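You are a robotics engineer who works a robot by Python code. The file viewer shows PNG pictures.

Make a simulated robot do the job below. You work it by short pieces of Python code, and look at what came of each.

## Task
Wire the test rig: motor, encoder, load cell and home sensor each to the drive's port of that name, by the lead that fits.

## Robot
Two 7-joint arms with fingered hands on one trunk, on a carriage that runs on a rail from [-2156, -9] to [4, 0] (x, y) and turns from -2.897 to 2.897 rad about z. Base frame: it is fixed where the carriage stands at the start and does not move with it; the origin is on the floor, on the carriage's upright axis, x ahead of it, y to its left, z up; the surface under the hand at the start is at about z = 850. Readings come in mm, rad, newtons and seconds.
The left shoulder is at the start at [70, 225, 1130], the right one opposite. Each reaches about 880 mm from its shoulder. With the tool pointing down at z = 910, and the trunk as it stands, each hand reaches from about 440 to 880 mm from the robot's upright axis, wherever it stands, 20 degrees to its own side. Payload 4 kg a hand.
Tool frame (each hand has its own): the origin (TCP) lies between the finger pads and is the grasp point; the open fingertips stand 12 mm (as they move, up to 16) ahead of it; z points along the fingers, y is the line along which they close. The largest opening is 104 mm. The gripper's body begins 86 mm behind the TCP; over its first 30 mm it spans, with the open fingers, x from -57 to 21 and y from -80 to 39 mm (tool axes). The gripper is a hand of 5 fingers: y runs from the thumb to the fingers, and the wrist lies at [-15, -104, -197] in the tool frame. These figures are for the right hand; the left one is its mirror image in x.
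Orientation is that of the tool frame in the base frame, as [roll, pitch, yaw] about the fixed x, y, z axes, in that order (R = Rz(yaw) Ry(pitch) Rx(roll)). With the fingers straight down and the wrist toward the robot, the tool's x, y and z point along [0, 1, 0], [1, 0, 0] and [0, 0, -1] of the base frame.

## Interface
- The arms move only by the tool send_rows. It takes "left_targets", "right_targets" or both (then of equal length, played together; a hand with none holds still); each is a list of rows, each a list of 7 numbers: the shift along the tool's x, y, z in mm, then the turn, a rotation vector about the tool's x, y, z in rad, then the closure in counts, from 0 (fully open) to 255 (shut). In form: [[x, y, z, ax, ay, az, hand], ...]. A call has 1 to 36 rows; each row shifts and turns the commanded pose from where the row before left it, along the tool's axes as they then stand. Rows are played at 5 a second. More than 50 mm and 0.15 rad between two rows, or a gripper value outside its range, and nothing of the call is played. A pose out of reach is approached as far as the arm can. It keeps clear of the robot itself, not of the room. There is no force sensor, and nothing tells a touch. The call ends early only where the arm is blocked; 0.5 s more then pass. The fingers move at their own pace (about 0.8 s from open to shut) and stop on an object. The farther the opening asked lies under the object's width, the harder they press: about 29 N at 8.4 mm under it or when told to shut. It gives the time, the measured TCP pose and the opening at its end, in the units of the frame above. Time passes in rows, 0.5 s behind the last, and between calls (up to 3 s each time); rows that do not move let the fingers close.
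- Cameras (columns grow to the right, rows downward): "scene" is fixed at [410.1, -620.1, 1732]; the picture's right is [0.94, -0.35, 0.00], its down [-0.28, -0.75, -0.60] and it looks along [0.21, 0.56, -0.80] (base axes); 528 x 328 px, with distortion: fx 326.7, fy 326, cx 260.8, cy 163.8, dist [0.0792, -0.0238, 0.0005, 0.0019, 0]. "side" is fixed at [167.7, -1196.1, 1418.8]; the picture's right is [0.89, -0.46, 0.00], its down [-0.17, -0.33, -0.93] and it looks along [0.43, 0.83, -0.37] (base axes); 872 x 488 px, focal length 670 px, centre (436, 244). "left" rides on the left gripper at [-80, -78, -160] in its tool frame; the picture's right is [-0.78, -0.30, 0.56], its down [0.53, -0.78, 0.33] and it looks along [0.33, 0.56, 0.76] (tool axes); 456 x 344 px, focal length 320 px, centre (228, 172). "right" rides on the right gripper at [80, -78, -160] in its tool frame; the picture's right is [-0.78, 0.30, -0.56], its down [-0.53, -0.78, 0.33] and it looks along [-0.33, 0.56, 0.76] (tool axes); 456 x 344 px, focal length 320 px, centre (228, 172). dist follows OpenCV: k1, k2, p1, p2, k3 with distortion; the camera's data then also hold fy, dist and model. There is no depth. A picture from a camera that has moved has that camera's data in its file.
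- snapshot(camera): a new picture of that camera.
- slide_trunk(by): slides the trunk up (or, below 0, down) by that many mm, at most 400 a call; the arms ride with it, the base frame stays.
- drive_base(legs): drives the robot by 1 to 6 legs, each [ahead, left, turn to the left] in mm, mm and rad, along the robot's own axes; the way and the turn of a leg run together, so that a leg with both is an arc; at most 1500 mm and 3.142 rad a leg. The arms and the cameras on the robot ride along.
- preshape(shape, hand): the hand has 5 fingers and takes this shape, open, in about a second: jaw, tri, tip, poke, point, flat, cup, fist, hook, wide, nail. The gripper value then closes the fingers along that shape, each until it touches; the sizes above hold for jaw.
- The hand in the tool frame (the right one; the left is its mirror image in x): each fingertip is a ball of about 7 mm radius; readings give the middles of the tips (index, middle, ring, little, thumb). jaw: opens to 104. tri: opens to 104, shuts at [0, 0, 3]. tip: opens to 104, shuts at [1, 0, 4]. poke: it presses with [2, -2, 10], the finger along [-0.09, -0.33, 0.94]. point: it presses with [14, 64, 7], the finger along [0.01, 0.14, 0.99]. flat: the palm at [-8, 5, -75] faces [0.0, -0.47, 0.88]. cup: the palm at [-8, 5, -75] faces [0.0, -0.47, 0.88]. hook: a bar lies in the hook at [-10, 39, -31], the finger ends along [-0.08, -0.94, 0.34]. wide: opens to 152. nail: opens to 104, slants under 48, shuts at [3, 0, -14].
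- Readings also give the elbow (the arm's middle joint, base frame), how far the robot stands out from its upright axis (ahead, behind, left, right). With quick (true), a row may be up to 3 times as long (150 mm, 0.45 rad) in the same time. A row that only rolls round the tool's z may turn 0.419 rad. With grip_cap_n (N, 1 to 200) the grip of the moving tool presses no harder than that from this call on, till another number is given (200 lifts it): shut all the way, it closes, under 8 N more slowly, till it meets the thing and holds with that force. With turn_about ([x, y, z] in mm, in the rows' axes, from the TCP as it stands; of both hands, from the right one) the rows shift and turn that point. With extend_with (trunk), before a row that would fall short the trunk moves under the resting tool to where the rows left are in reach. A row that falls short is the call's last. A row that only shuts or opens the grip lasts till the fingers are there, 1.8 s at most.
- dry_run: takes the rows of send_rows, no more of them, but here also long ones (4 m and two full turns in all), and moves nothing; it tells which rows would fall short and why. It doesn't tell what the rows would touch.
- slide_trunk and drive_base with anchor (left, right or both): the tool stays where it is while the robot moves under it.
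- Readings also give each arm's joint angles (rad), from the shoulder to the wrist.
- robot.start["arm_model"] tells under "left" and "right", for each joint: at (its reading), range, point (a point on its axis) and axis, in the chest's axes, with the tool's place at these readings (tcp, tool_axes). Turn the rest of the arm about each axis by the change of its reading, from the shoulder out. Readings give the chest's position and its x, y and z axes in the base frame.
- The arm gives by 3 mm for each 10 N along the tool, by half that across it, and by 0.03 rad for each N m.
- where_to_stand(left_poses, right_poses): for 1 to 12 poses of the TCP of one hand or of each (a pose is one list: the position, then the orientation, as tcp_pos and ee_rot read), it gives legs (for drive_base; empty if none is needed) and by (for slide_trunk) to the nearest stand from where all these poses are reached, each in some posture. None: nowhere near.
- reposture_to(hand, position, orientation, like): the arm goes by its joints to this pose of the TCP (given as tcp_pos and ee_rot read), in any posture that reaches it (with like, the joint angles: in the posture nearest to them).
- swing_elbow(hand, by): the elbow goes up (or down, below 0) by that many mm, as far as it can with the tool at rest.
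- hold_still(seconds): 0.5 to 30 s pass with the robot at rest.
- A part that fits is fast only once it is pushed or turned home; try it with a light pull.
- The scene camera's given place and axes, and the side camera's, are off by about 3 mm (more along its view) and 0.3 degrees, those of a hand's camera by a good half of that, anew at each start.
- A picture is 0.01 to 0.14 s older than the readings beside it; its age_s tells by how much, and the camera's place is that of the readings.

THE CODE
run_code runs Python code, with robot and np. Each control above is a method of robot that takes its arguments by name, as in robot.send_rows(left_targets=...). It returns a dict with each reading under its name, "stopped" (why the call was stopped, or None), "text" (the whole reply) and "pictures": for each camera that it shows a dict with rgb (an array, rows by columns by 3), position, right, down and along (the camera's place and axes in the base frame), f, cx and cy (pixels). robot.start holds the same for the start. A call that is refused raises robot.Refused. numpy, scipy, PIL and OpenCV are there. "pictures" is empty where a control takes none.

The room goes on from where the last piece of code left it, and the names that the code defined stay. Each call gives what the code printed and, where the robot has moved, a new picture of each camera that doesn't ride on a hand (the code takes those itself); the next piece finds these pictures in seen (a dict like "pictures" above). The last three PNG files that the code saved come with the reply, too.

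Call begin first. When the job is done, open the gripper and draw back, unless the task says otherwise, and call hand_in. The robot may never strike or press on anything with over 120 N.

Request:
begin()

```text
The code runs in /workdir/runs/start0.
t: 0.0
left_tcp_pos: [484.5, 68.0, 1134.9]
left_ee_rot: [-3.141, 0.0, 1.571]
left_width: 103.8
left_shape: jaw
left_fingertips: [[-6.3, 57.8, 3.1], [10.7, 59.4, 4.3], [27.8, 60.1, 0.1], [42.5, 56.5, -19.0], [-0.4, -58.1, 1.9]]
left_joint angles: [1.787, 0.515, -1.154, 1.977, 1.293, -1.887, 1.34]
left_elbow: [364.4, 380.4, 1203.2]
right_tcp_pos: [414.0, -324.9, 1185.8]
right_ee_rot: [-3.14, -0.001, 1.57]
right_width: 103.7
right_shape: jaw
right_fingertips: [[7.0, 58.0, 2.7], [-11.0, 59.8, 4.2], [-28.5, 60.4, 0.0], [-42.8, 56.5, -19.6], [-0.6, -59.2, 2.2]]
right_joint angles: [1.548, 1.159, -0.576, 2.087, -1.62, 2.009, -2.353]
right_elbow: [215.6, -530.5, 1144.7]
trunk travel left (down, up): [-625.0, 315.0]
robot x, y, heading: [-0.7, 1.1, -0.002]
stands out: [561.0, 2377.0, 449.0, 611.0]
chest position: [0.3, -0.2, 1130.0]
chest axes: [[1.0, 0.0, 0.0], [0.0, 1.0, 0.0], [0.0, 0.0, 1.0]]
at 0 s; pictures: scene, side
```

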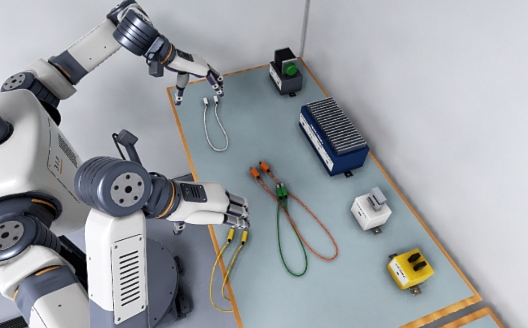

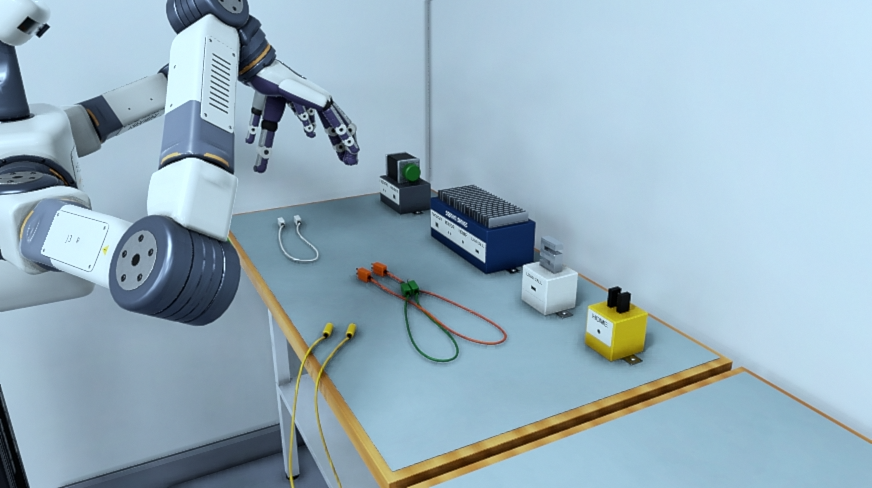

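```python
import numpy as np, cv2
from PIL import Image
print(robot.start.keys())
for k,v in robot.start.items():
    if k not in('pictures','text'): print(k,v)
for c,p in robot.start['pictures'].items():
    print(c,{k:v for k,v in p.items() if k!='rgb'})
ims=[]
for c in ['left','right']:
    r=robot.snapshot(camera=c)
    p=r['pictures'][c]
    print(c,{k:v for k,v in p.items() if k!='rgb'})
    ims.append(p['rgb'])
Image.fromarray(np.hstack(ims)).resize((1824,688),Image.BICUBIC).save('h.png')
p=robot.start['pictures']['side']['rgb']
Image.fromarray(p[130:400,240:680]).resize((1760,1080),Image.BICUBIC).save('s.png')
p=robot.start['pictures']['scene']['rgb']
Image.fromarray(p[30:328,150:500]).resize((1400,1192),Image.BICUBIC).save('sc.png')
```

```text
dict_keys(['stopped', 'text', 't', 'left_tcp_pos', 'left_ee_rot', 'left_width', 'left_shape', 'left_fingertips', 'left_joint angles', 'left_elbow', 'right_tcp_pos', 'right_ee_rot', 'right_width', 'right_shape', 'right_fingertips', 'right_joint angles', 'right_elbow', 'trunk travel left (down, up)', 'robot x, y, heading', 'stands out', 'chest position', 'chest axes', 'pictures', 'arm_model'])
stopped None
t 0.0
left_tcp_pos [484.5, 68.0, 1134.9]
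left_ee_rot [-3.141, 0.0, 1.571]
left_width 103.8
left_shape jaw
left_fingertips [[-6.3, 57.8, 3.1], [10.7, 59.4, 4.3], [27.8, 60.1, 0.1], [42.5, 56.5, -19.0], [-0.4, -58.1, 1.9]]
left_joint angles [1.787, 0.515, -1.154, 1.977, 1.293, -1.887, 1.34]
left_elbow [364.4, 380.4, 1203.2]
right_tcp_pos [414.0, -324.9, 1185.8]
right_ee_rot [-3.14, -0.001, 1.57]
right_width 103.7
right_shape jaw
right_fingertips [[7.0, 58.0, 2.7], [-11.0, 59.8, 4.2], [-28.5, 60.4, 0.0], [-42.8, 56.5, -19.6], [-0.6, -59.2, 2.2]]
right_joint angles [1.548, 1.159, -0.576, 2.087, -1.62, 2.009, -2.353]
right_elbow [215.6, -530.5, 1144.7]
trunk travel left (down, up) [-625.0, 315.0]
robot x, y, heading [-0.7, 1.1, -0.002]
stands out [561.0, 2377.0, 449.0, 611.0]
chest position [0.3, -0.2, 1130.0]
chest axes [[1.0, 0.0, 0.0], [0.0, 1.0, 0.0], [0.0, 0.0, 1.0]]
arm_model {'left': {'at': [1.78792, 0.5154, -1.15296, 1.97798, 1.29399, -1.88635, 1.34076], 'range': [[-1.15192, 2.96706], [-0.40143, 2.56563], [-2.56563, 2.56563], [0.03491, 2.51327], [-2.86234, 2.86234], [-2.00713, 2.00713], [-3.00197, 3.00197]], 'point': [[70.0, 155.0, 0.0], [70.0, 225.0, 0.0], [156.6, 275.3, 19.1], [365.9, 376.6, 73.6], [383.0, 284.6, 119.7], [380.2, 83.2, 202.1], [413.3, 83.3, 158.2]], 'axis': [[0.0, -1.0, 0.0], [-0.2154, 0.0, 0.9765], [-0.8497, -0.4928, -0.1874], [0.3921, -0.353, -0.8495], [0.0128, 0.9255, -0.3786], [-0.7776, -0.2288, -0.5856], [-0.6015, -0.0002, 0.7989]], 'slides': [False, False, False, False, False, False, False], 'tcp': [484.6, 68.3, 4.8], 'tool_axes': [[-0.0007, 1.0, -0.0003], [1.0, 0.0007, -0.0004], [-0.0004, -0.0003, -1.0]]}, 'right': {'at': [1.54758, 1.15925, -0.57648, 2.08672, -1.61984, 2.00975, -2.3534], 'range': [[-1.15192, 2.96706], [-0.40143, 2.56563], [-2.56563, 2.56563], [0.03491, 2.51327], [-2.86234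, 2.86234], [-2.00713, 2.00713], [-3.00197, 3.00197]], 'point': [[70.0, -155.0, 0.0], [70.0, -225.0, 0.0], [110.8, -318.5, -1.0], [216.3, -532.3, 13.4], [254.4, -480.3, 95.4], [309.7, -340.7, 252.9], [342.8, -340.7, 209.0]], 'axis': [[0.0, -1.0, 0.0], [-0.0233, 0.0, -0.9997], [0.3999, -0.9165, -0.0093], [-0.7555, -0.3354, 0.5628], [0.254, 0.6419, 0.7235], [-0.5662, 0.7052, -0.4268], [0.6019, -0.0001, -0.7986]], 'slides': [False, False, False, False, False, False, False], 'tcp': [414.2, -325.7, 55.7], 'tool_axes': [[0.0001, 1.0, 0.0], [1.0, -0.0001, 0.0001], [0.0001, 0.0, -1.0]]}}
scene {'position': array([ 410.1, -620.1, 1732. ]), 'right': array([ 0.9372, -0.3488,  0.    ]), 'down': array([-0.279 , -0.7495, -0.6004]), 'along': array([ 0.2094,  0.5627, -0.7997]), 'f': 326.7, 'cx': 260.8, 'cy': 163.8, 'fy': 326.0, 'dist': array([ 0.0792, -0.0238,  0.0005,  0.0019,  0.    ]), 'model': 'radial', 'age_s': 0.09}
right {'position': array([ 337.3, -246.1, 1346. ]), 'right': array([ 0.2952, -0.7759,  0.5574]), 'down': array([-0.7772, -0.5344, -0.3323]), 'along': array([ 0.5557, -0.3351, -0.7608]), 'f': 320.3, 'cx': 228.0, 'cy': 172.0, 'age_s': 0.067}
left {'position': array([ 406.3,  -11.2, 1293.9]), 'right': array([-0.2939, -0.7763, -0.5577]), 'down': array([-0.7769,  0.5339, -0.3338]), 'along': array([ 0.5569,  0.3352, -0.76  ]), 'f': 320.3, 'cx': 228.0, 'cy': 172.0, 'age_s': 0.087}
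side {'position': array([  167.7, -1196.1,  1418.8]), 'right': array([ 0.8888, -0.4582,  0.    ]), 'down': array([-0.1701, -0.3301, -0.9285]), 'along': array([ 0.4255,  0.8253, -0.3713]), 'f': 670.4, 'cx': 436.0, 'cy': 244.0, 'age_s': 0.092}
left {'position': array([ 406.3,  -11.2, 1293.9]), 'right': array([-0.2939, -0.7763, -0.5577]), 'down': array([-0.7769,  0.5339, -0.3338]), 'along': array([ 0.5569,  0.3352, -0.76  ]), 'f': 320.3, 'cx': 228.0, 'cy': 172.0, 'age_s': 0.087}
right {'position': array([ 337.3, -246.1, 1346. ]), 'right': array([ 0.2952, -0.7759,  0.5574]), 'down': array([-0.7772, -0.5344, -0.3323]), 'along': array([ 0.5557, -0.3351, -0.7608]), 'f': 320.3, 'cx': 228.0, 'cy': 172.0, 'age_s': 0.067}
at 0 s; pictures: h.png, s.png, sc.png
```

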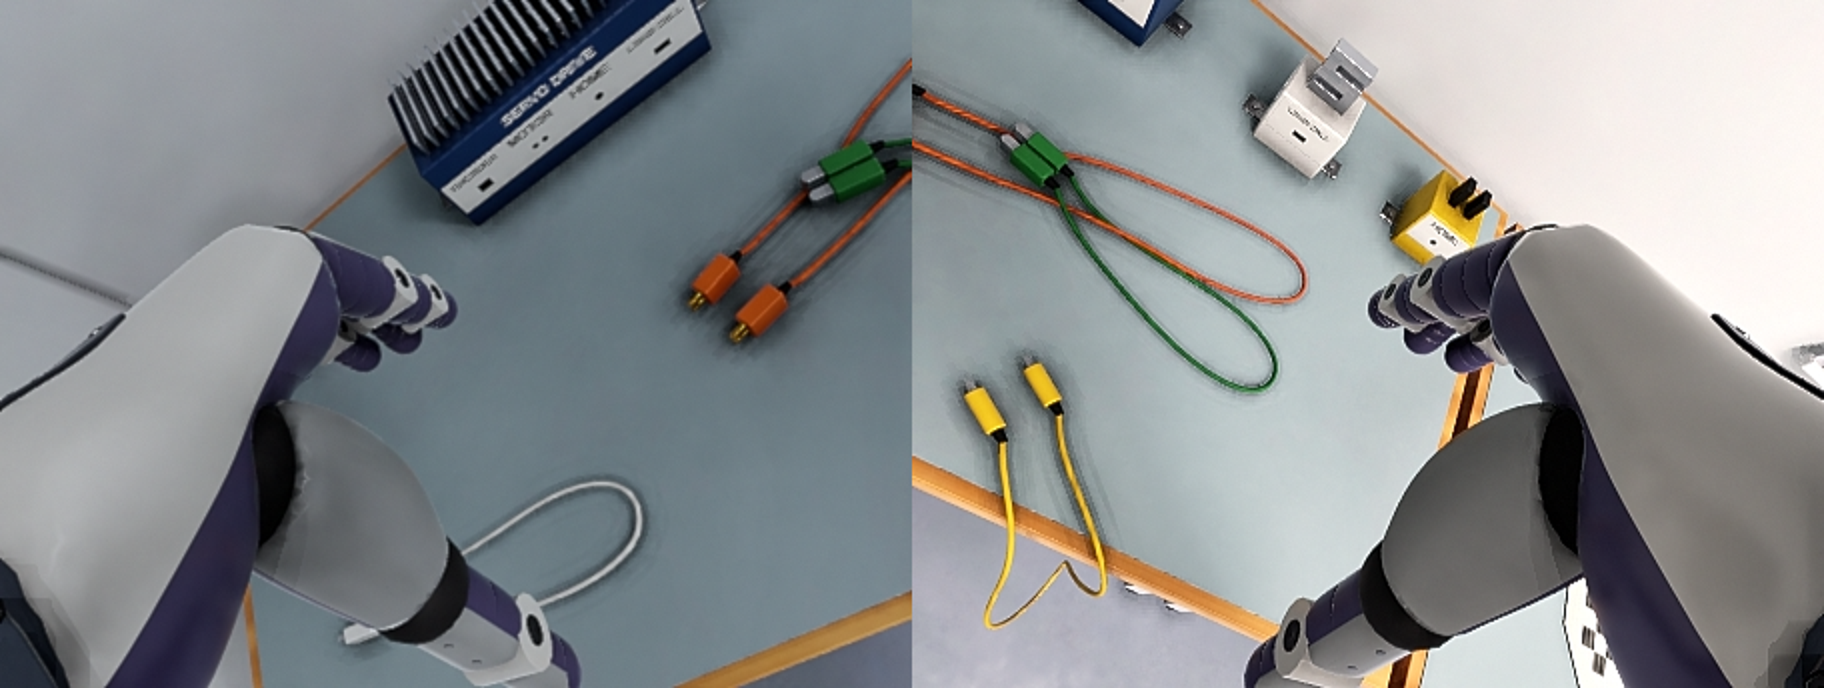

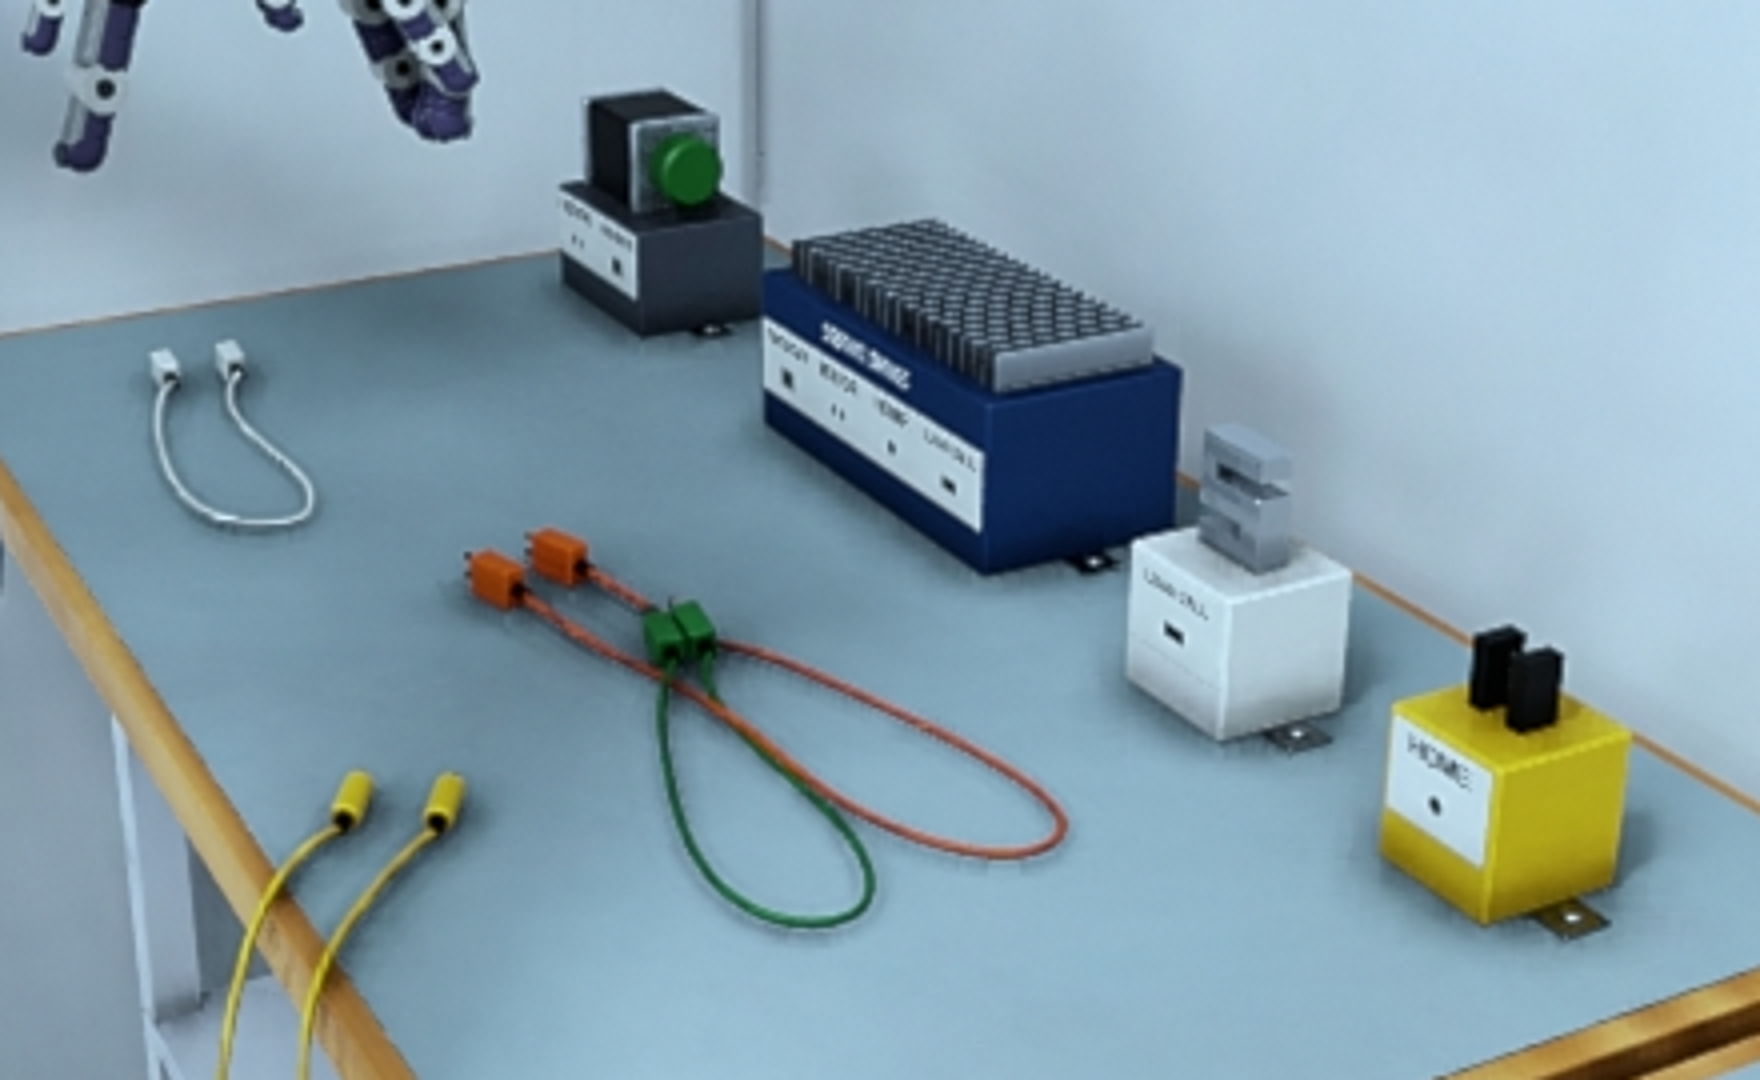

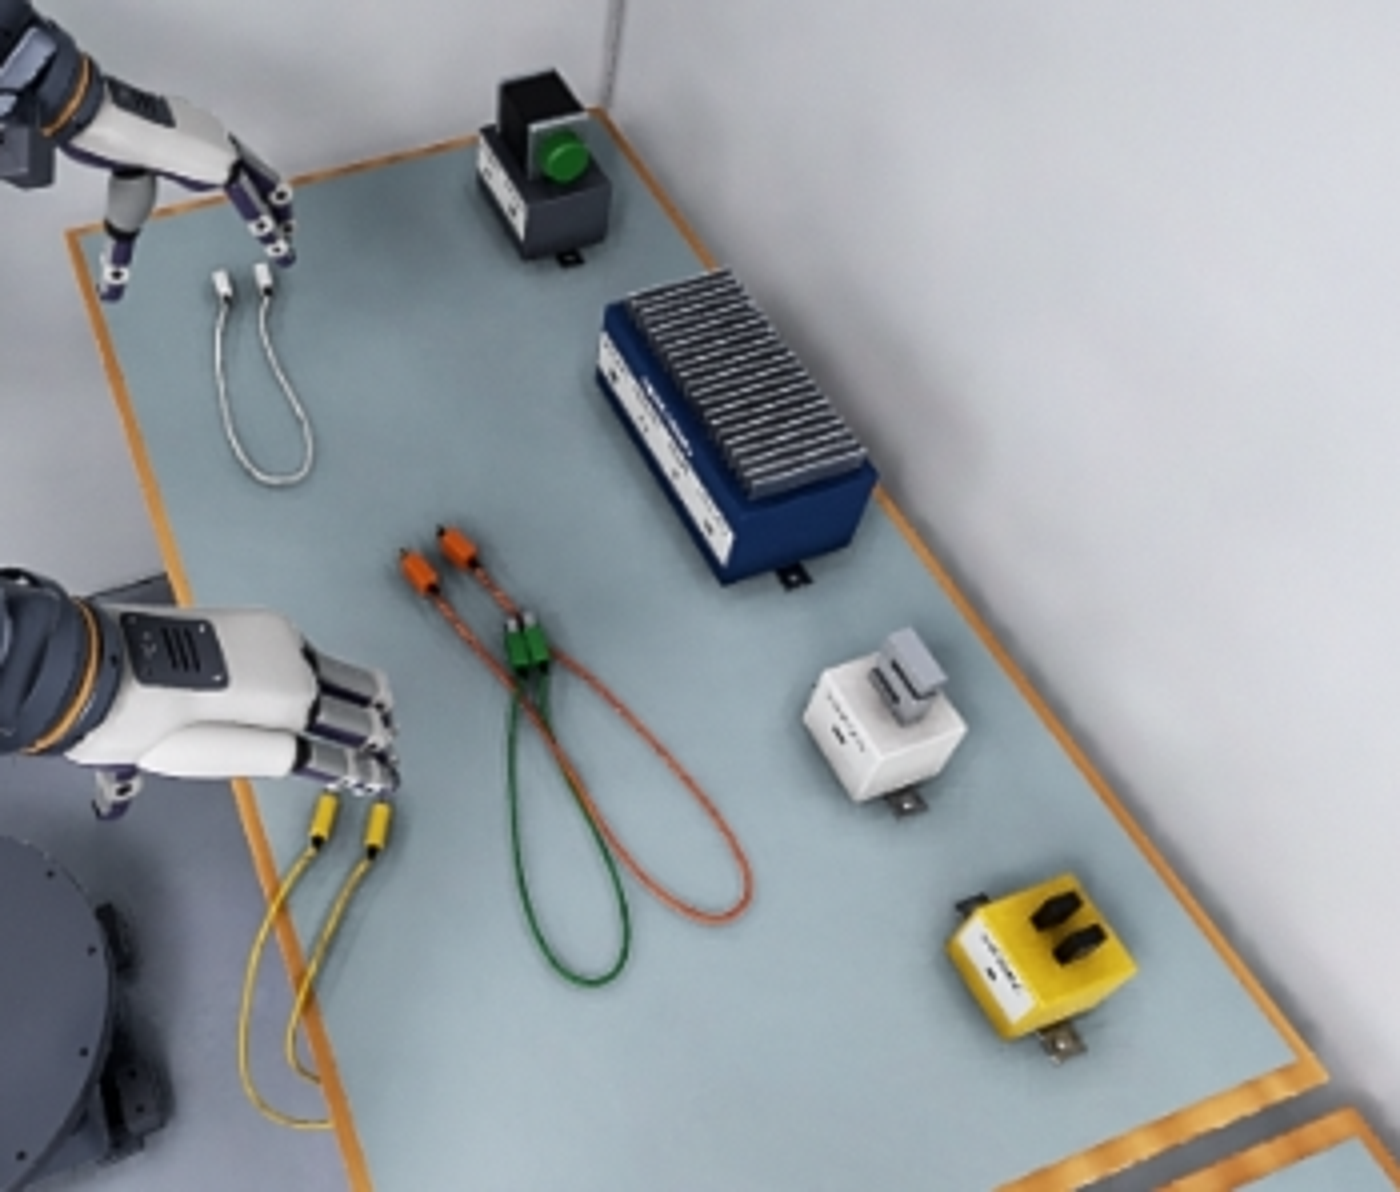

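```python
from scipy.spatial.transform import Rotation as Rot
from PIL import ImageDraw
np.set_printoptions(precision=2,suppress=True,linewidth=160)
def ray(p,uv):
    u,v=uv
    if 'dist' in p and p.get('dist') is not None:
        K=np.array([[p['f'],0,p['cx']],[0,p.get('fy',p['f']),p['cy']],[0,0,1.]])
        x,y=cv2.undistortPoints(np.array([[[u,v]]],float),K,np.array(p['dist']))[0,0]
    else:
        x=(u-p['cx'])/p['f'];y=(v-p['cy'])/p['f']
    d=np.array(p['along'])+x*np.array(p['right'])+y*np.array(p['down'])
    return np.array(p['position'],float),d/np.linalg.norm(d)
def proj(p,X):
    X=np.atleast_2d(np.array(X,float))-p['position']
    c=np.stack([X@p['right'],X@p['down'],X@p['along']],1)
    if 'dist' in p and p.get('dist') is not None:
        K=np.array([[p['f'],0,p['cx']],[0,p.get('fy',p['f']),p['cy']],[0,0,1.]])
        uv=cv2.projectPoints(c,np.zeros(3),np.zeros(3),K,np.array(p['dist']))[0][:,0]
    else:
        uv=np.stack([p['cx']+p['f']*c[:,0]/c[:,2],p['cy']+p['f']*c[:,1]/c[:,2]],1)
    return uv[0] if len(uv)==1 else uv
def onz(p,uv,z):
    o,d=ray(p,uv);return o+d*(z-o[2])/d[2]
def onplane(p,uv,P,n):
    o,d=ray(p,uv);return o+d*((np.array(P)-o)@n)/(d@n)
def tri(obs):
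    A=np.zeros((3,3));b=np.zeros(3)
    for p,uv in obs:
        o,d=ray(p,uv);M=np.eye(3)-np.outer(d,d);A+=M;b+=M@o
    X=np.linalg.solve(A,b)
    return X,[np.round(proj(p,X)-np.array(uv),1) for p,uv in obs]
S0=robot.start['pictures']
sd=lambda x,y:(240+x/4,130+y/4)
sc=lambda x,y:(150+x/4,30+y/4)
pts={'drv_enc':((787,379),(613,374)),'drv_mot':((838,411),(644,422)),'drv_home':((892,447),(677,473)),'drv_lc':((948,485),(710,527)),
'lc':((1174,633),(838,736)),'home':((1435,805),(991,974)),'m_enc':((617,267),(513,212)),'m_mot':((578,241),(489,175)),
'w1':((164,365),(222,284)),'w2':((229,356),(263,276)),'o1':((495,578),(420,570)),'o2':((557,556),(458,546)),'g1':((662,636),(518,650)),'g2':((692,625),(537,645)),'y1':((352,795),(324,816)),'y2':((445,798),(378,824)),
'drvcorner':((985,573),(724,584)),'lccorner':((1222,741),(858,802)),'homecorner':((1486,923),(1008,1040)),'motcorner':((640,335),(527,260))}
for k,(a,b) in pts.items():
    print(k,*tri([(S0['side'],sd(*a)),(S0['scene'],sc(*b))]))
for uv in [(70,233),(600,108),(1328,1078),(355,1190)]:
    print(onz(S0['scene'],sc(*uv),850))
```

```text
drv_enc [834.09  90.23 887.32] [array([ 0.5, -0.1]), array([-0.3, -0. ])]
drv_mot [834.04  27.87 888.78] [array([ 0.6, -0.1]), array([-0.4, -0. ])]
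drv_home [834.55 -33.17 888.74] [array([ 0.9, -0.1]), array([-0.6, -0. ])]
drv_lc [833.78 -93.59 888.99] [array([ 0.9, -0.2]), array([-0.6, -0. ])]
lc [ 832.58 -294.77  889.67] [array([ 0., -0.]), array([-0., -0.])]
home [ 833.99 -473.82  889.13] [array([-0., -0.]), array([ 0., -0.])]
m_enc [832.74 324.89 888.16] [array([ 0.9, -0.1]), array([-0.6, -0. ])]
m_mot [830.97 384.75 889.45] [array([ 0.8, -0.1]), array([-0.5, -0. ])]
w1 [542.15 358.36 857.77] [array([0.9, 0. ]), array([-0.5, -0.1])]
w2 [582.44 355.47 858.  ] [array([0.9, 0. ]), array([-0.6, -0.1])]
o1 [606.55 -30.98 857.83] [array([ 1.2, -0.1]), array([-0.7, -0. ])]
o2 [645.02 -18.84 857.42] [array([ 0.9, -0.1]), array([-0.6, -0. ])]
g1 [ 652.98 -130.3   857.6 ] [array([ 1. , -0.1]), array([-0.6, -0. ])]
g2 [ 667.53 -133.49  861.67] [array([ 1. , -0.1]), array([-0.6, -0. ])]
y1 [ 469.22 -210.54  856.59] [array([ 1., -0.]), array([-0.6, -0. ])]
y2 [ 503.98 -229.71  855.79] [array([ 0.8, -0. ]), array([-0.5, -0. ])]
drvcorner [ 836.61 -126.78  851.64] [array([ 0.6, -0.1]), array([-0.4, -0. ])]
lccorner [ 837.04 -330.78  850.26] [array([ 0.4, -0.1]), array([-0.3, -0. ])]
homecorner [ 837.84 -505.89  850.93] [array([ 0.3, -0.1]), array([-0.2, -0. ])]
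motcorner [835.98 294.79 850.53] [array([ 1.4, -0.1]), array([-0.9, -0. ])]
[420.72 491.18 850.  ]
[1009.78  495.06  850.  ]
[1009.51 -589.    850.  ]
[ 417.6  -445.82  850.  ]
at 0 s; pictures: none, as the robot has not moved
```

```python
import time
ST=dict(robot.start)
def upd(r):
    for k,v in r.items():
        if k not in('pictures','text'): ST[k]=v
    if r.get('stopped'): print('STOPPED:',r['stopped'])
    return r
def Rof(e): return Rot.from_euler('xyz',e).as_matrix()
def eul(R): return Rot.from_matrix(R).as_euler('xyz')
def pose(h): return np.array(ST[h+'_tcp_pos'],float),Rof(ST[h+'_ee_rot'])
GR={'left':0,'right':0}
CMD={h:pose(h) for h in GR}
def sync(h=None):
    for k in ([h] if h else GR): CMD[k]=pose(k)
def mkrows(p0,R0,p1,R1,g,step=35,astep=0.12,n=None):
    rv=Rot.from_matrix(R0.T@R1).as_rotvec()
    if n is None: n=max(1,int(np.ceil(max(np.linalg.norm(p1-p0)/step,np.linalg.norm(rv)/astep)-1e-9)))
    rows=[];R=R0
    for i in range(n):
        rows.append([float(x) for x in list(R.T@(p1-p0)/n)+list(rv/n)]+[g])
        R=R@Rot.from_rotvec(rv/n).as_matrix()
    return rows
def send(h,rows,**kw):
    r=None
    for i in range(0,len(rows),36):
        r=upd(robot.send_rows(**{h+'_targets':rows[i:i+36]},**kw))
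        if r.get('stopped'):
            sync(h);break
    return r
def err(h):
    p,R=pose(h);pc,Rc=CMD[h]
    return p-pc,Rot.from_matrix(R@Rc.T).as_rotvec()
def move(h,p=None,R=None,g=None,step=35,astep=0.12,d=None,quiet=False,**kw):
    p0,R0=CMD[h]
    p=p0.copy() if p is None else np.array(p,float)
    if d is not None: p=p+np.array(d,float)
    R=R0 if R is None else R
    if g is not None: GR[h]=g
    rows=mkrows(p0,R0,p,R,GR[h],step,astep)
    CMD[h]=(p,R)
    r=send(h,rows,**kw)
    e=pose(h)[0]-p;er=Rot.from_matrix(pose(h)[1]@R.T).as_rotvec()
    if not quiet: print(h,'at',pose(h)[0],'err',e,np.round(er*1000).astype(int),'w',ST[h+'_width'])
    return r
def grip(h,g,**kw):
    GR[h]=g
    r=send(h,[[0,0,0,0,0,0,g]],**kw)
    print(h,'width',ST[h+'_width'],'tips',ST[h+'_fingertips'])
    return r
PICS=[]
def snap(c):
    r=robot.snapshot(camera=c);upd(r)
    p=dict(r['pictures'][c]);p['cam']=c
    if c in GR: p['tcp']=pose(c)
    p['poses']={h:pose(h) for h in GR}
    p['id']=len(PICS);PICS.append(p)
    return p
def zoom(p,box=None,s=3,marks=None,grid=20,gamma=1.0):
    im=p['rgb']
    if gamma!=1: im=(255*(im/255.)**gamma).astype(np.uint8)
    if box is None: box=(0,0,im.shape[1],im.shape[0])
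    x0,y0,x1,y1=[int(round(b)) for b in box]
    I=Image.fromarray(im).crop((x0,y0,x1,y1)).resize(((x1-x0)*s,(y1-y0)*s),Image.BICUBIC)
    D=ImageDraw.Draw(I)
    f=lambda u,v:((u-x0+0.5)*s,(v-y0+0.5)*s)
    if grid:
        for u in range((x0//grid+1)*grid,x1,grid):
            x,_=f(u,0);D.line([(x,0),(x,8)],fill=(255,0,0));D.text((x+2,8),str(u),fill=(255,0,0))
        for v in range((y0//grid+1)*grid,y1,grid):
            _,y=f(0,v);D.line([(0,y),(8,y)],fill=(255,0,0));D.text((10,y-5),str(v),fill=(255,0,0))
    for m in (marks if marks is not None else []):
        x,y=f(*m);D.line([(x-5,y),(x+5,y)],fill=(255,0,255));D.line([(x,y-5),(x,y+5)],fill=(255,0,255))
    return I
def cat(ims,name):
    W=sum(i.width for i in ims);H=max(i.height for i in ims)
    O=Image.new('RGB',(W,H));x=0
    for i in ims: O.paste(i,(x,0));x+=i.width
    O.save(name)
ims=[]
for sh in ['tri','tip','nail']:
    upd(robot.preshape(shape=sh,hand='right'))
    print(sh,ST['right_width'],ST['right_fingertips'])
    grip('right',170)
    grip('right',215)
    p=snap('right');q=snap('side')
    ims.append((zoom(p,s=1),zoom(q,(220,30,400,200),s=3)))
    grip('right',0)
cat([a for a,b in ims],'a.png');cat([b for a,b in ims],'b.png')
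```

```text
tri 102.3 [[7.7, 58.2, 3.2], [-8.9, 59.5, 3.8], [-25.0, -8.2, -49.9], [-35.8, -9.2, -55.5], [-0.6, -59.2, 2.2]]
right width 34.8 tips [[8.7, 23.8, 4.4], [-8.8, 23.4, 4.3], [-25.4, -7.7, -55.2], [-35.8, -7.6, -62.3], [0.1, -24.9, 3.3]]
right width 14.8 tips [[9.0, 13.9, 3.7], [-8.8, 13.7, 4.4], [-24.5, -7.7, -55.7], [-35.8, -7.6, -62.3], [0.3, -14.2, 1.8]]
right width 104.2 tips [[9.2, 58.3, 3.0], [-8.1, 59.1, 4.0], [-25.5, -6.5, -54.7], [-35.8, -7.6, -62.3], [-0.3, -58.7, 1.8]]
tip 104.3 [[-0.7, 57.8, 2.1], [-8.5, -3.4, -44.7], [-25.5, -6.5, -54.7], [-35.8, -7.6, -62.3], [-0.3, -58.7, 1.8]]
right width 32.4 tips [[0.8, 23.5, 4.7], [-9.2, -3.8, -46.7], [-25.1, -7.2, -57.0], [-36.6, -8.2, -62.0], [-0.6, -24.0, 3.2]]
right width 13.4 tips [[1.9, 13.8, 4.9], [-9.2, -3.8, -46.7], [-25.1, -7.2, -57.0], [-36.4, -7.5, -61.4], [-0.3, -16.3, 3.2]]
right width 94.5 tips [[0.4, 54.1, 3.3], [-9.2, -3.8, -46.7], [-25.1, -7.2, -57.0], [-36.4, -7.9, -61.4], [0.0, -58.8, 1.4]]
nail 94.5 [[0.4, 54.1, 3.3], [-9.2, -3.8, -46.7], [-25.1, -7.2, -57.0], [-36.4, -7.9, -61.4], [0.0, -58.8, 1.4]]
right width 33.6 tips [[1.9, 23.9, -12.7], [-9.2, -3.8, -46.7], [-25.1, -7.2, -57.0], [-36.0, -8.0, -62.2], [1.1, -24.5, -14.6]]
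right width 15.9 tips [[3.4, 15.7, -14.8], [-9.2, -3.8, -46.7], [-24.9, -6.9, -55.4], [-36.0, -8.0, -62.2], [1.9, -15.0, -14.3]]
right width 96.7 tips [[0.4, 56.9, 2.9], [-9.2, -3.8, -46.7], [-24.9, -6.9, -55.4], [-36.9, -7.7, -61.5], [0.4, -59.8, 2.3]]
at 25 s; pictures: scene, side, a.png, b.png
```

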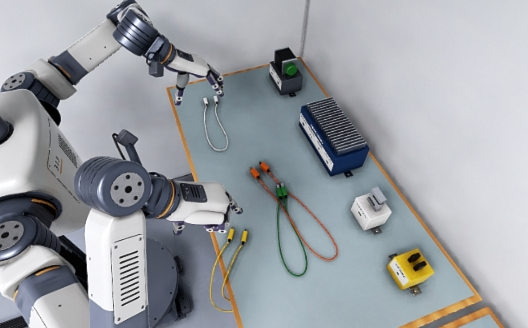

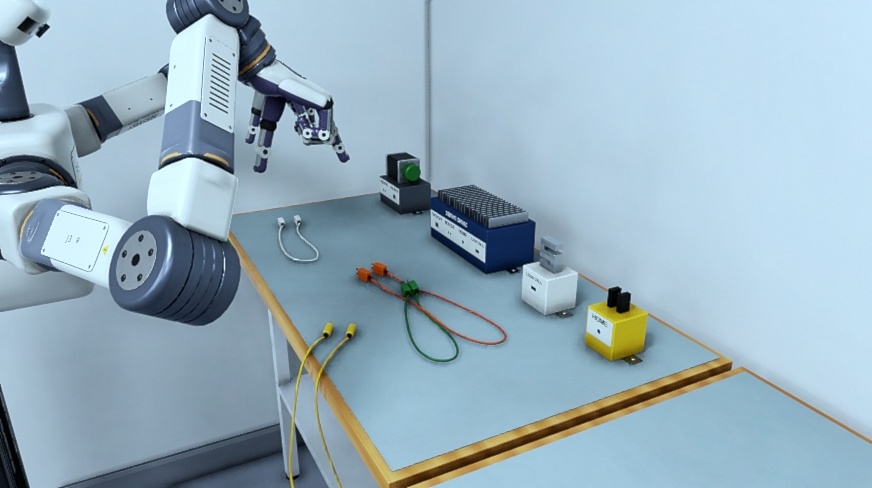

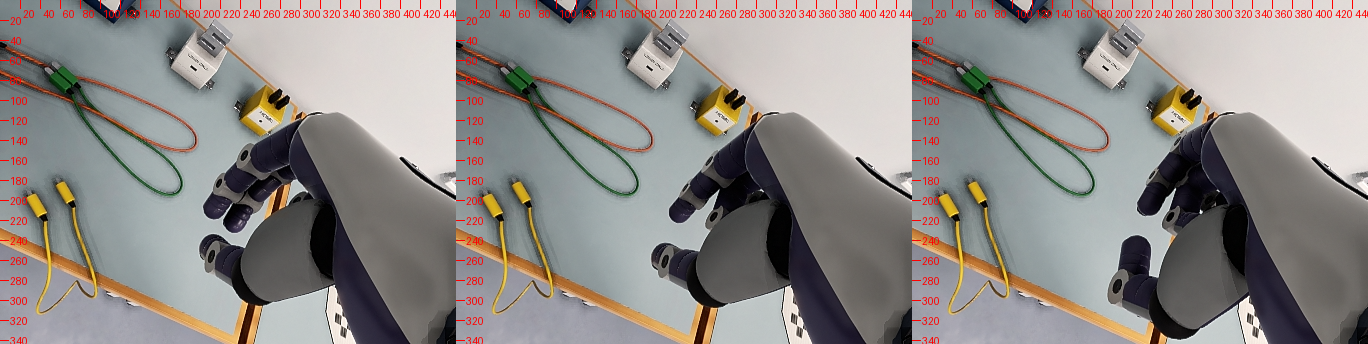

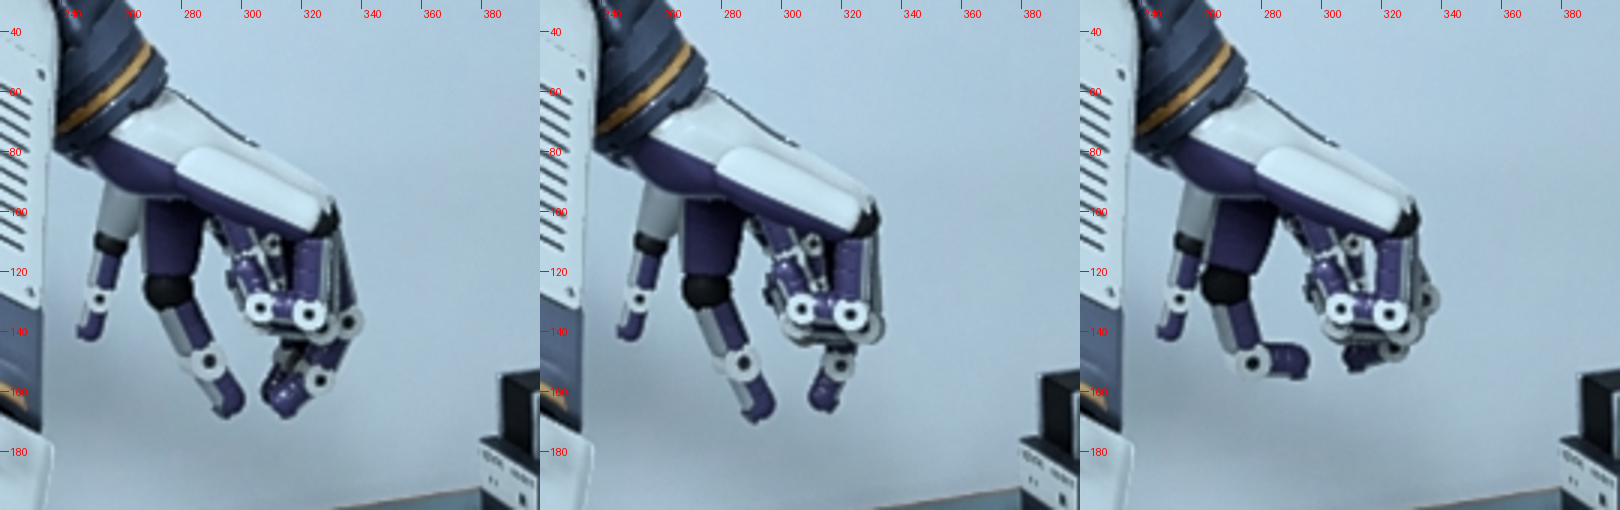

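```python
from scipy.optimize import least_squares
AM=robot.start['arm_model']
def fk(h,q,chest=None,full=False):
    m=AM[h];R=np.eye(3);t=np.zeros(3);pts=[];axs=[]
    for i in range(7):
        a=np.array(m['axis'][i]);a=a/np.linalg.norm(a);p=np.array(m['point'][i])
        pts.append(R@p+t);axs.append(R@a)
        Ri=Rot.from_rotvec(a*(q[i]-m['at'][i])).as_matrix()
        t=t+R@(p-Ri@p);R=R@Ri
    P=R@np.array(m['tcp'])+t;Rt=R@np.array(m['tool_axes']).T
    if chest is None: chest=chest_now()
    c,C=chest
    if full: return C@P+c,C@Rt,np.array(pts)@C.T+c,np.array(axs)@C.T
    return C@P+c,C@Rt
def chest_now(): return np.array(ST['chest position']),np.array(ST['chest axes']).T
def chest_of(head,z=1130,x=0): return np.array([x,0,z]),Rot.from_euler('z',head).as_matrix()
rng=np.random.default_rng(0)
def ik(h,p,R,chest=None,q0=None,n=12,margin=0.05):
    lim=np.array(AM[h]['range']);lo=lim[:,0]+margin;hi=lim[:,1]-margin
    def f(q):
        P,Rr=fk(h,q,chest)
        return np.r_[(P-p),300*Rot.from_matrix(R.T@Rr).as_rotvec()]
    out=[]
    for i in range(n):
        s=np.clip(q0,lo+1e-3,hi-1e-3) if (i==0 and q0 is not None) else rng.uniform(lo,hi)
        r=least_squares(f,s,bounds=(lo,hi),max_nfev=60)
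        out.append((np.linalg.norm(r.fun),r.x))
    return out
for h in GR:
    P,R,pts,axs=fk(h,ST[h+'_joint angles'],full=True);print(P,pose(h)[0]);print(pts,np.linalg.norm(pts[3]-pts[1]),np.linalg.norm(pts[5]-pts[3]))
    q=np.array(ST[h+'_joint angles'])
    for e in [0.035,0.2,0.4,0.6,0.8,1.0]:
        q[3]=e;pts=fk(h,q,full=True)[2];print(e,np.linalg.norm(pts[5]-pts[1]),end='; ')
    print()
def Rgrasp(h,yaw=0,tilt=0,roll=0):
    # plug axis along base direction yaw ; tilt>0 = fingers lean forward ; roll about plug axis
    B=np.array([[1,0,0],[0,-1,0],[0,0,-1.]]).T if h=='right' else np.array([[-1,0,0],[0,1,0],[0,0,-1.]]).T
    return Rot.from_euler('z',yaw).as_matrix()@Rot.from_euler('x',roll).as_matrix()@Rot.from_euler('y',-tilt).as_matrix()@B
WR={'right':np.array([-15,-104,-197.]),'left':np.array([15,-104,-197.])}
PY={'m_mot':385,'m_enc':325,'d_enc':90,'d_mot':28,'d_home':-33,'d_lc':-94,'lc':-295,'home':-474}
for k,y in PY.items():
    for h in GR:
        s=''
        for tilt in [0,0.17,0.6]:
            w=np.array([818,y,888])+Rgrasp(h,0,tilt)@WR[h]
            s+=' | '
            for hd in [0,0.4,0.8,1.2]:
                c,C=chest_of(hd if h=='right' else -hd,1100)
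                sh=c+C@np.array([70,-225 if h=='right' else 225,0])
                s+=' %4d'%np.linalg.norm(w-sh)
        print('%7s %5s'%(k,h),s)
```

```text
[ 485.26   68.29 1134.2 ] [ 484.4   68.  1134.9]
[[  70.3   154.8  1130.  ]
 [  70.3   224.8  1130.  ]
 [ 156.94  275.06 1149.02]
 [ 366.33  376.27 1203.32]
 [ 383.58  284.25 1249.34]
 [ 381.05   82.8  1331.63]
 [ 414.11   83.   1287.69]] 340.52360987612525 320.62485768930577
0.035 660.5337582448024; 0.2 660.6369986722715; 0.4 654.7449945940035; 0.6 642.3171729173039; 0.8 623.4780765346284; 1.0 598.4165556615344; 
[ 414.57 -325.68 1186.03] [ 414.  -324.9 1185.8]
[[  70.3  -155.2  1130.  ]
 [  70.3  -225.2  1130.  ]
 [ 111.12 -318.69 1129.02]
 [ 216.66 -532.47 1143.47]
 [ 254.66 -480.45 1225.5 ]
 [ 309.76 -340.83 1383.05]
 [ 342.93 -340.79 1339.2 ]] 340.6120071418653 320.6156105622411
0.035 660.615473143726; 0.2 660.7136672354741; 0.4 654.8149041322926; 0.6 642.3796852206846; 0.8 623.5326310866445; 1.0 598.4626777042241; 
  m_mot  left  |   735  658  618  626 |   702  626  586  597 |   629  554  517  533
  m_mot right  |  1023  933  840  760 |  1000  910  817  736 |   950  863  769  685
  m_enc  left  |   733  652  603  603 |   700  619  571  573 |   627  546  500  506
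  m_enc right  |   982  891  799  721 |   958  867  774  696 |   906  817  724  642
  d_enc  left  |   771  679  605  568 |   739  647  572  536 |   671  578  502  463
  d_enc right  |   844  750  664  605 |   815  722  635  575 |   754  661  572  508
  d_mot  left  |   792  699  620  575 |   762  669  589  543 |   695  602  520  472
  d_mot right  |   815  721  639  587 |   785  692  608  555 |   721  628  542  486
 d_home  left  |   817  724  641  588 |   788  694  610  556 |   724  630  545  487
 d_home right  |   790  697  619  574 |   760  667  587  542 |   693  600  518  471
   d_lc  left  |   846  752  666  607 |   818  724  637  576 |   756  663  574  510
   d_lc right  |   769  678  604  568 |   738  646  572  535 |   669  577  501  463
     lc  left  |   962  871  779  703 |   937  846  754  677 |   884  795  702  621
     lc right  |   733  651  598  594 |   701  618  566  562 |   627  545  494  494
   home  left  |  1087  999  905  822 |  1065  978  884  799 |  1018  933  840  753
   home right  |   747  678  648  669 |   715  646  618  641 |   643  577  554  582
at 25 s; pictures: none, as the robot has not moved
```

```python
zoom(S0['side'],(0,300,440,488),s=4).save('a.png')
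zoom(S0['scene'],(0,0,330,328),s=4).save('b.png')
print(onz(S0['side'],(280,452),0),onz(S0['side'],(150,477),0))
print(tri([(S0['side'],sd(988,403)),(S0['scene'],sc(748,517))]))
print(tri([(S0['side'],sd(995,355)),(S0['scene'],sc(752,487))]))
print(tri([(S0['side'],sd(632,123)),(S0['scene'],sc(531,123))]))
print(tri([(S0['side'],sd(640,226)),(S0['scene'],sc(531,205))]))
print(tri([(S0['side'],sd(1228,598)),(S0['scene'],sc(874,743))]))
print(tri([(S0['side'],sd(1258,460)),(S0['scene'],sc(921,688))]))
print(tri([(S0['side'],sd(1500,772)),(S0['scene'],sc(1040,1003))]))
print(tri([(S0['side'],sd(1522,672)),(S0['scene'],sc(1068,945))]))
```

```text
[524.68 588.76   0.  ] [141.55 656.19   0.  ]
(array([ 834.57, -130.86,  947.  ]), [array([ 1.4, -0.3]), array([-1.,  0.])])
(array([ 842.03, -120.03,  967.35]), [array([ 0.3, -0.1]), array([-0.2, -0. ])])
(array([849.93, 334.14, 979.57]), [array([ 1. , -0.1]), array([-0.7, -0. ])])
(array([832.64, 285.53, 926.48]), [array([ 1.1, -0.1]), array([-0.7, -0. ])])
(array([ 841.93, -318.09,  914.48]), [array([-0.9,  0.1]), array([0.6, 0. ])])
(array([ 856.91, -316.24,  977.96]), [array([ 0.2, -0.1]), array([-0.1, -0. ])])
(array([ 837.48, -503.2 ,  917.23]), [array([-0.4,  0.1]), array([0.3, 0. ])])
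(array([ 859.18, -485.11,  947.25]), [array([-1.2,  0.3]), array([0.9, 0.1])])
at 25 s; pictures: a.png, b.png
```

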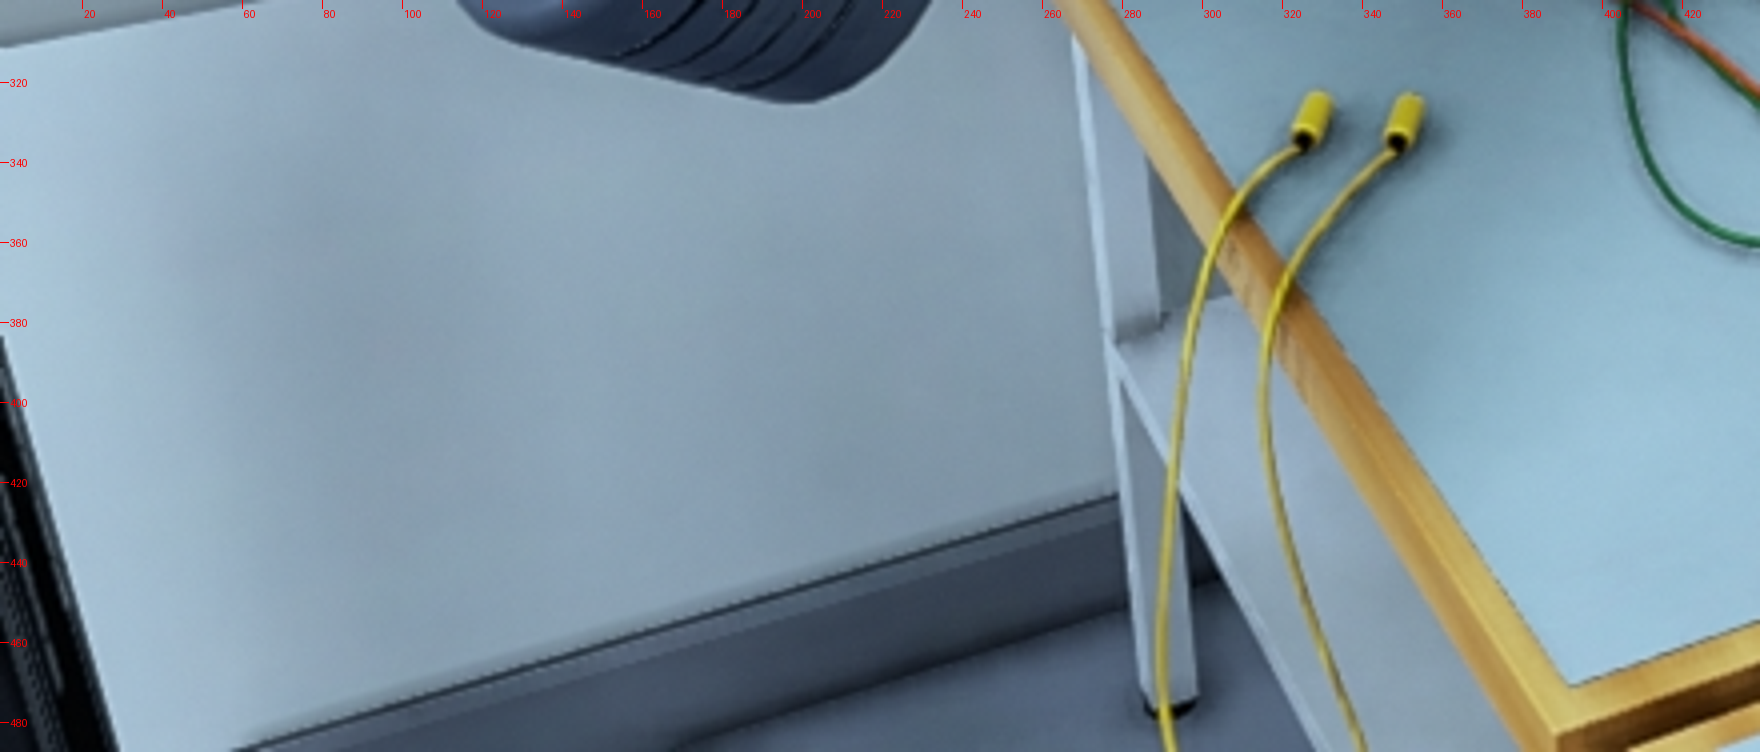

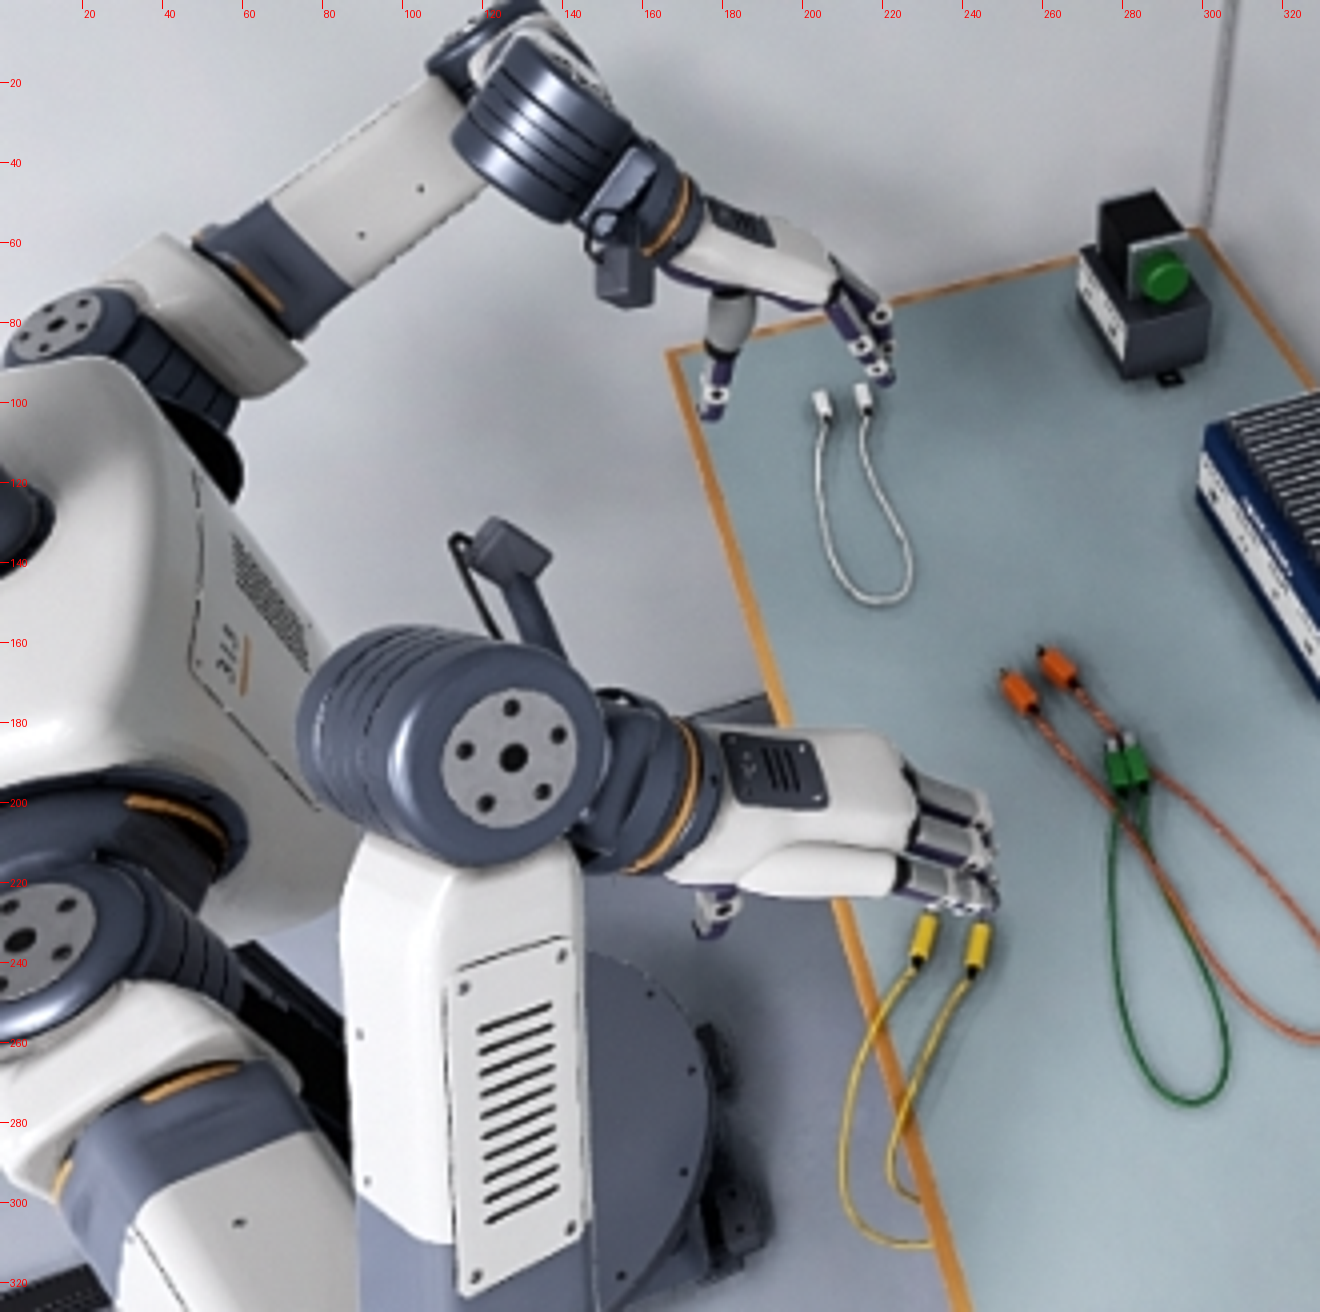

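```python
upd(robot.preshape(shape='tri',hand='right'));upd(robot.preshape(shape='tri',hand='left'))
GR['left']=GR['right']=170
R0=Rof([np.pi,0,np.pi/2])
def dry(h,p,R,step=35):
    p0,Rr=CMD[h]
    rows=mkrows(p0,Rr,np.array(p,float),R,GR[h],step)
    if len(rows)>36: rows=mkrows(p0,Rr,np.array(p,float),R,GR[h],n=36)
    r=robot.dry_run(**{h+'_targets':rows});print(r['text']);return r
r=dry('left',[520,380,960],R0)
print(r.keys())
r=dry('right',[480,-220,950],R0)
```

```text
every row is in reach
left fingertips at the last pose, as now bent (base frame): [[578.0, 372.0, 957.0], [579.0, 390.0, 956.0], [513.0, 406.0, 1015.0], [512.0, 417.0, 1022.0], [460.0, 381.0, 958.0]]
dict_keys(['stopped', 'text', 'every row is in reach', 'left fingertips at the last pose, as now bent (base frame)', 'pictures'])
every row is in reach
right fingertips at the last pose, as now bent (base frame): [[539.0, -213.0, 947.0], [540.0, -230.0, 946.0], [474.0, -246.0, 1005.0], [473.0, -258.0, 1012.0], [422.0, -221.0, 948.0]]
at 30 s; pictures: scene, side
```

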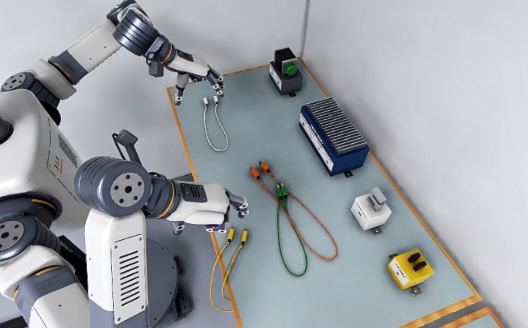

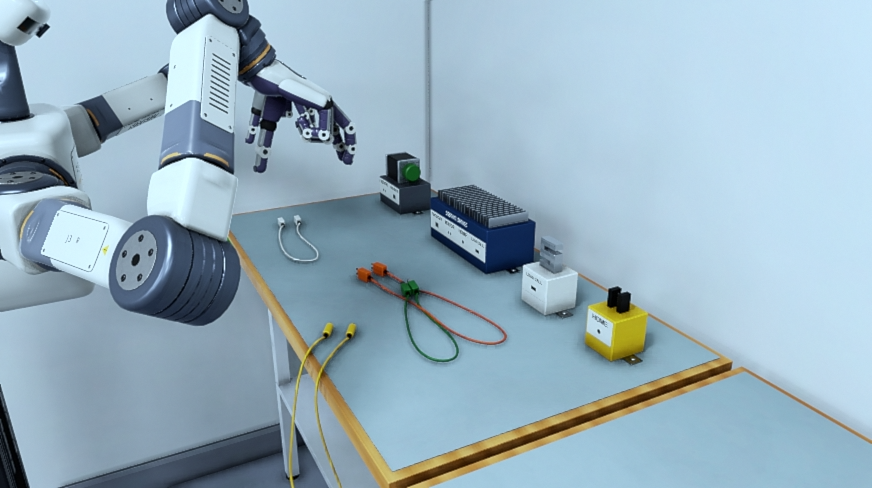

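```python
sync()
move('left',[520,180,1040],R0);print(ST['left_elbow'],ST['left_joint angles'])
move('right',[480,-230,960],R0);print(ST['right_elbow'],ST['right_joint angles'])
if ST['left_elbow'][1]<450:
    move('left',[530,270,980],R0);print(ST['left_elbow'],ST['left_joint angles'])
a=snap('left');b=snap('right')
zoom(a,s=3).save('a.png');zoom(b,s=3).save('b.png')
```

```text
left at [ 518.8  179.7 1037.7] err [-1.2 -0.3 -2.3] [-1  1  0] w 35.0
[292.7, 483.1, 1156.2] [1.691, 0.909, -1.353, 2.107, 1.197, -1.557, 1.164]
right at [ 480.7 -231.   958.6] err [ 0.7 -1.  -1.4] [ 1  2 -1] w 35.2
[231.7, -520.2, 1074.4] [1.145, 1.093, -0.998, 2.295, -2.171, 1.543, -2.07]
at 36 s; pictures: scene, side, a.png, b.png
```

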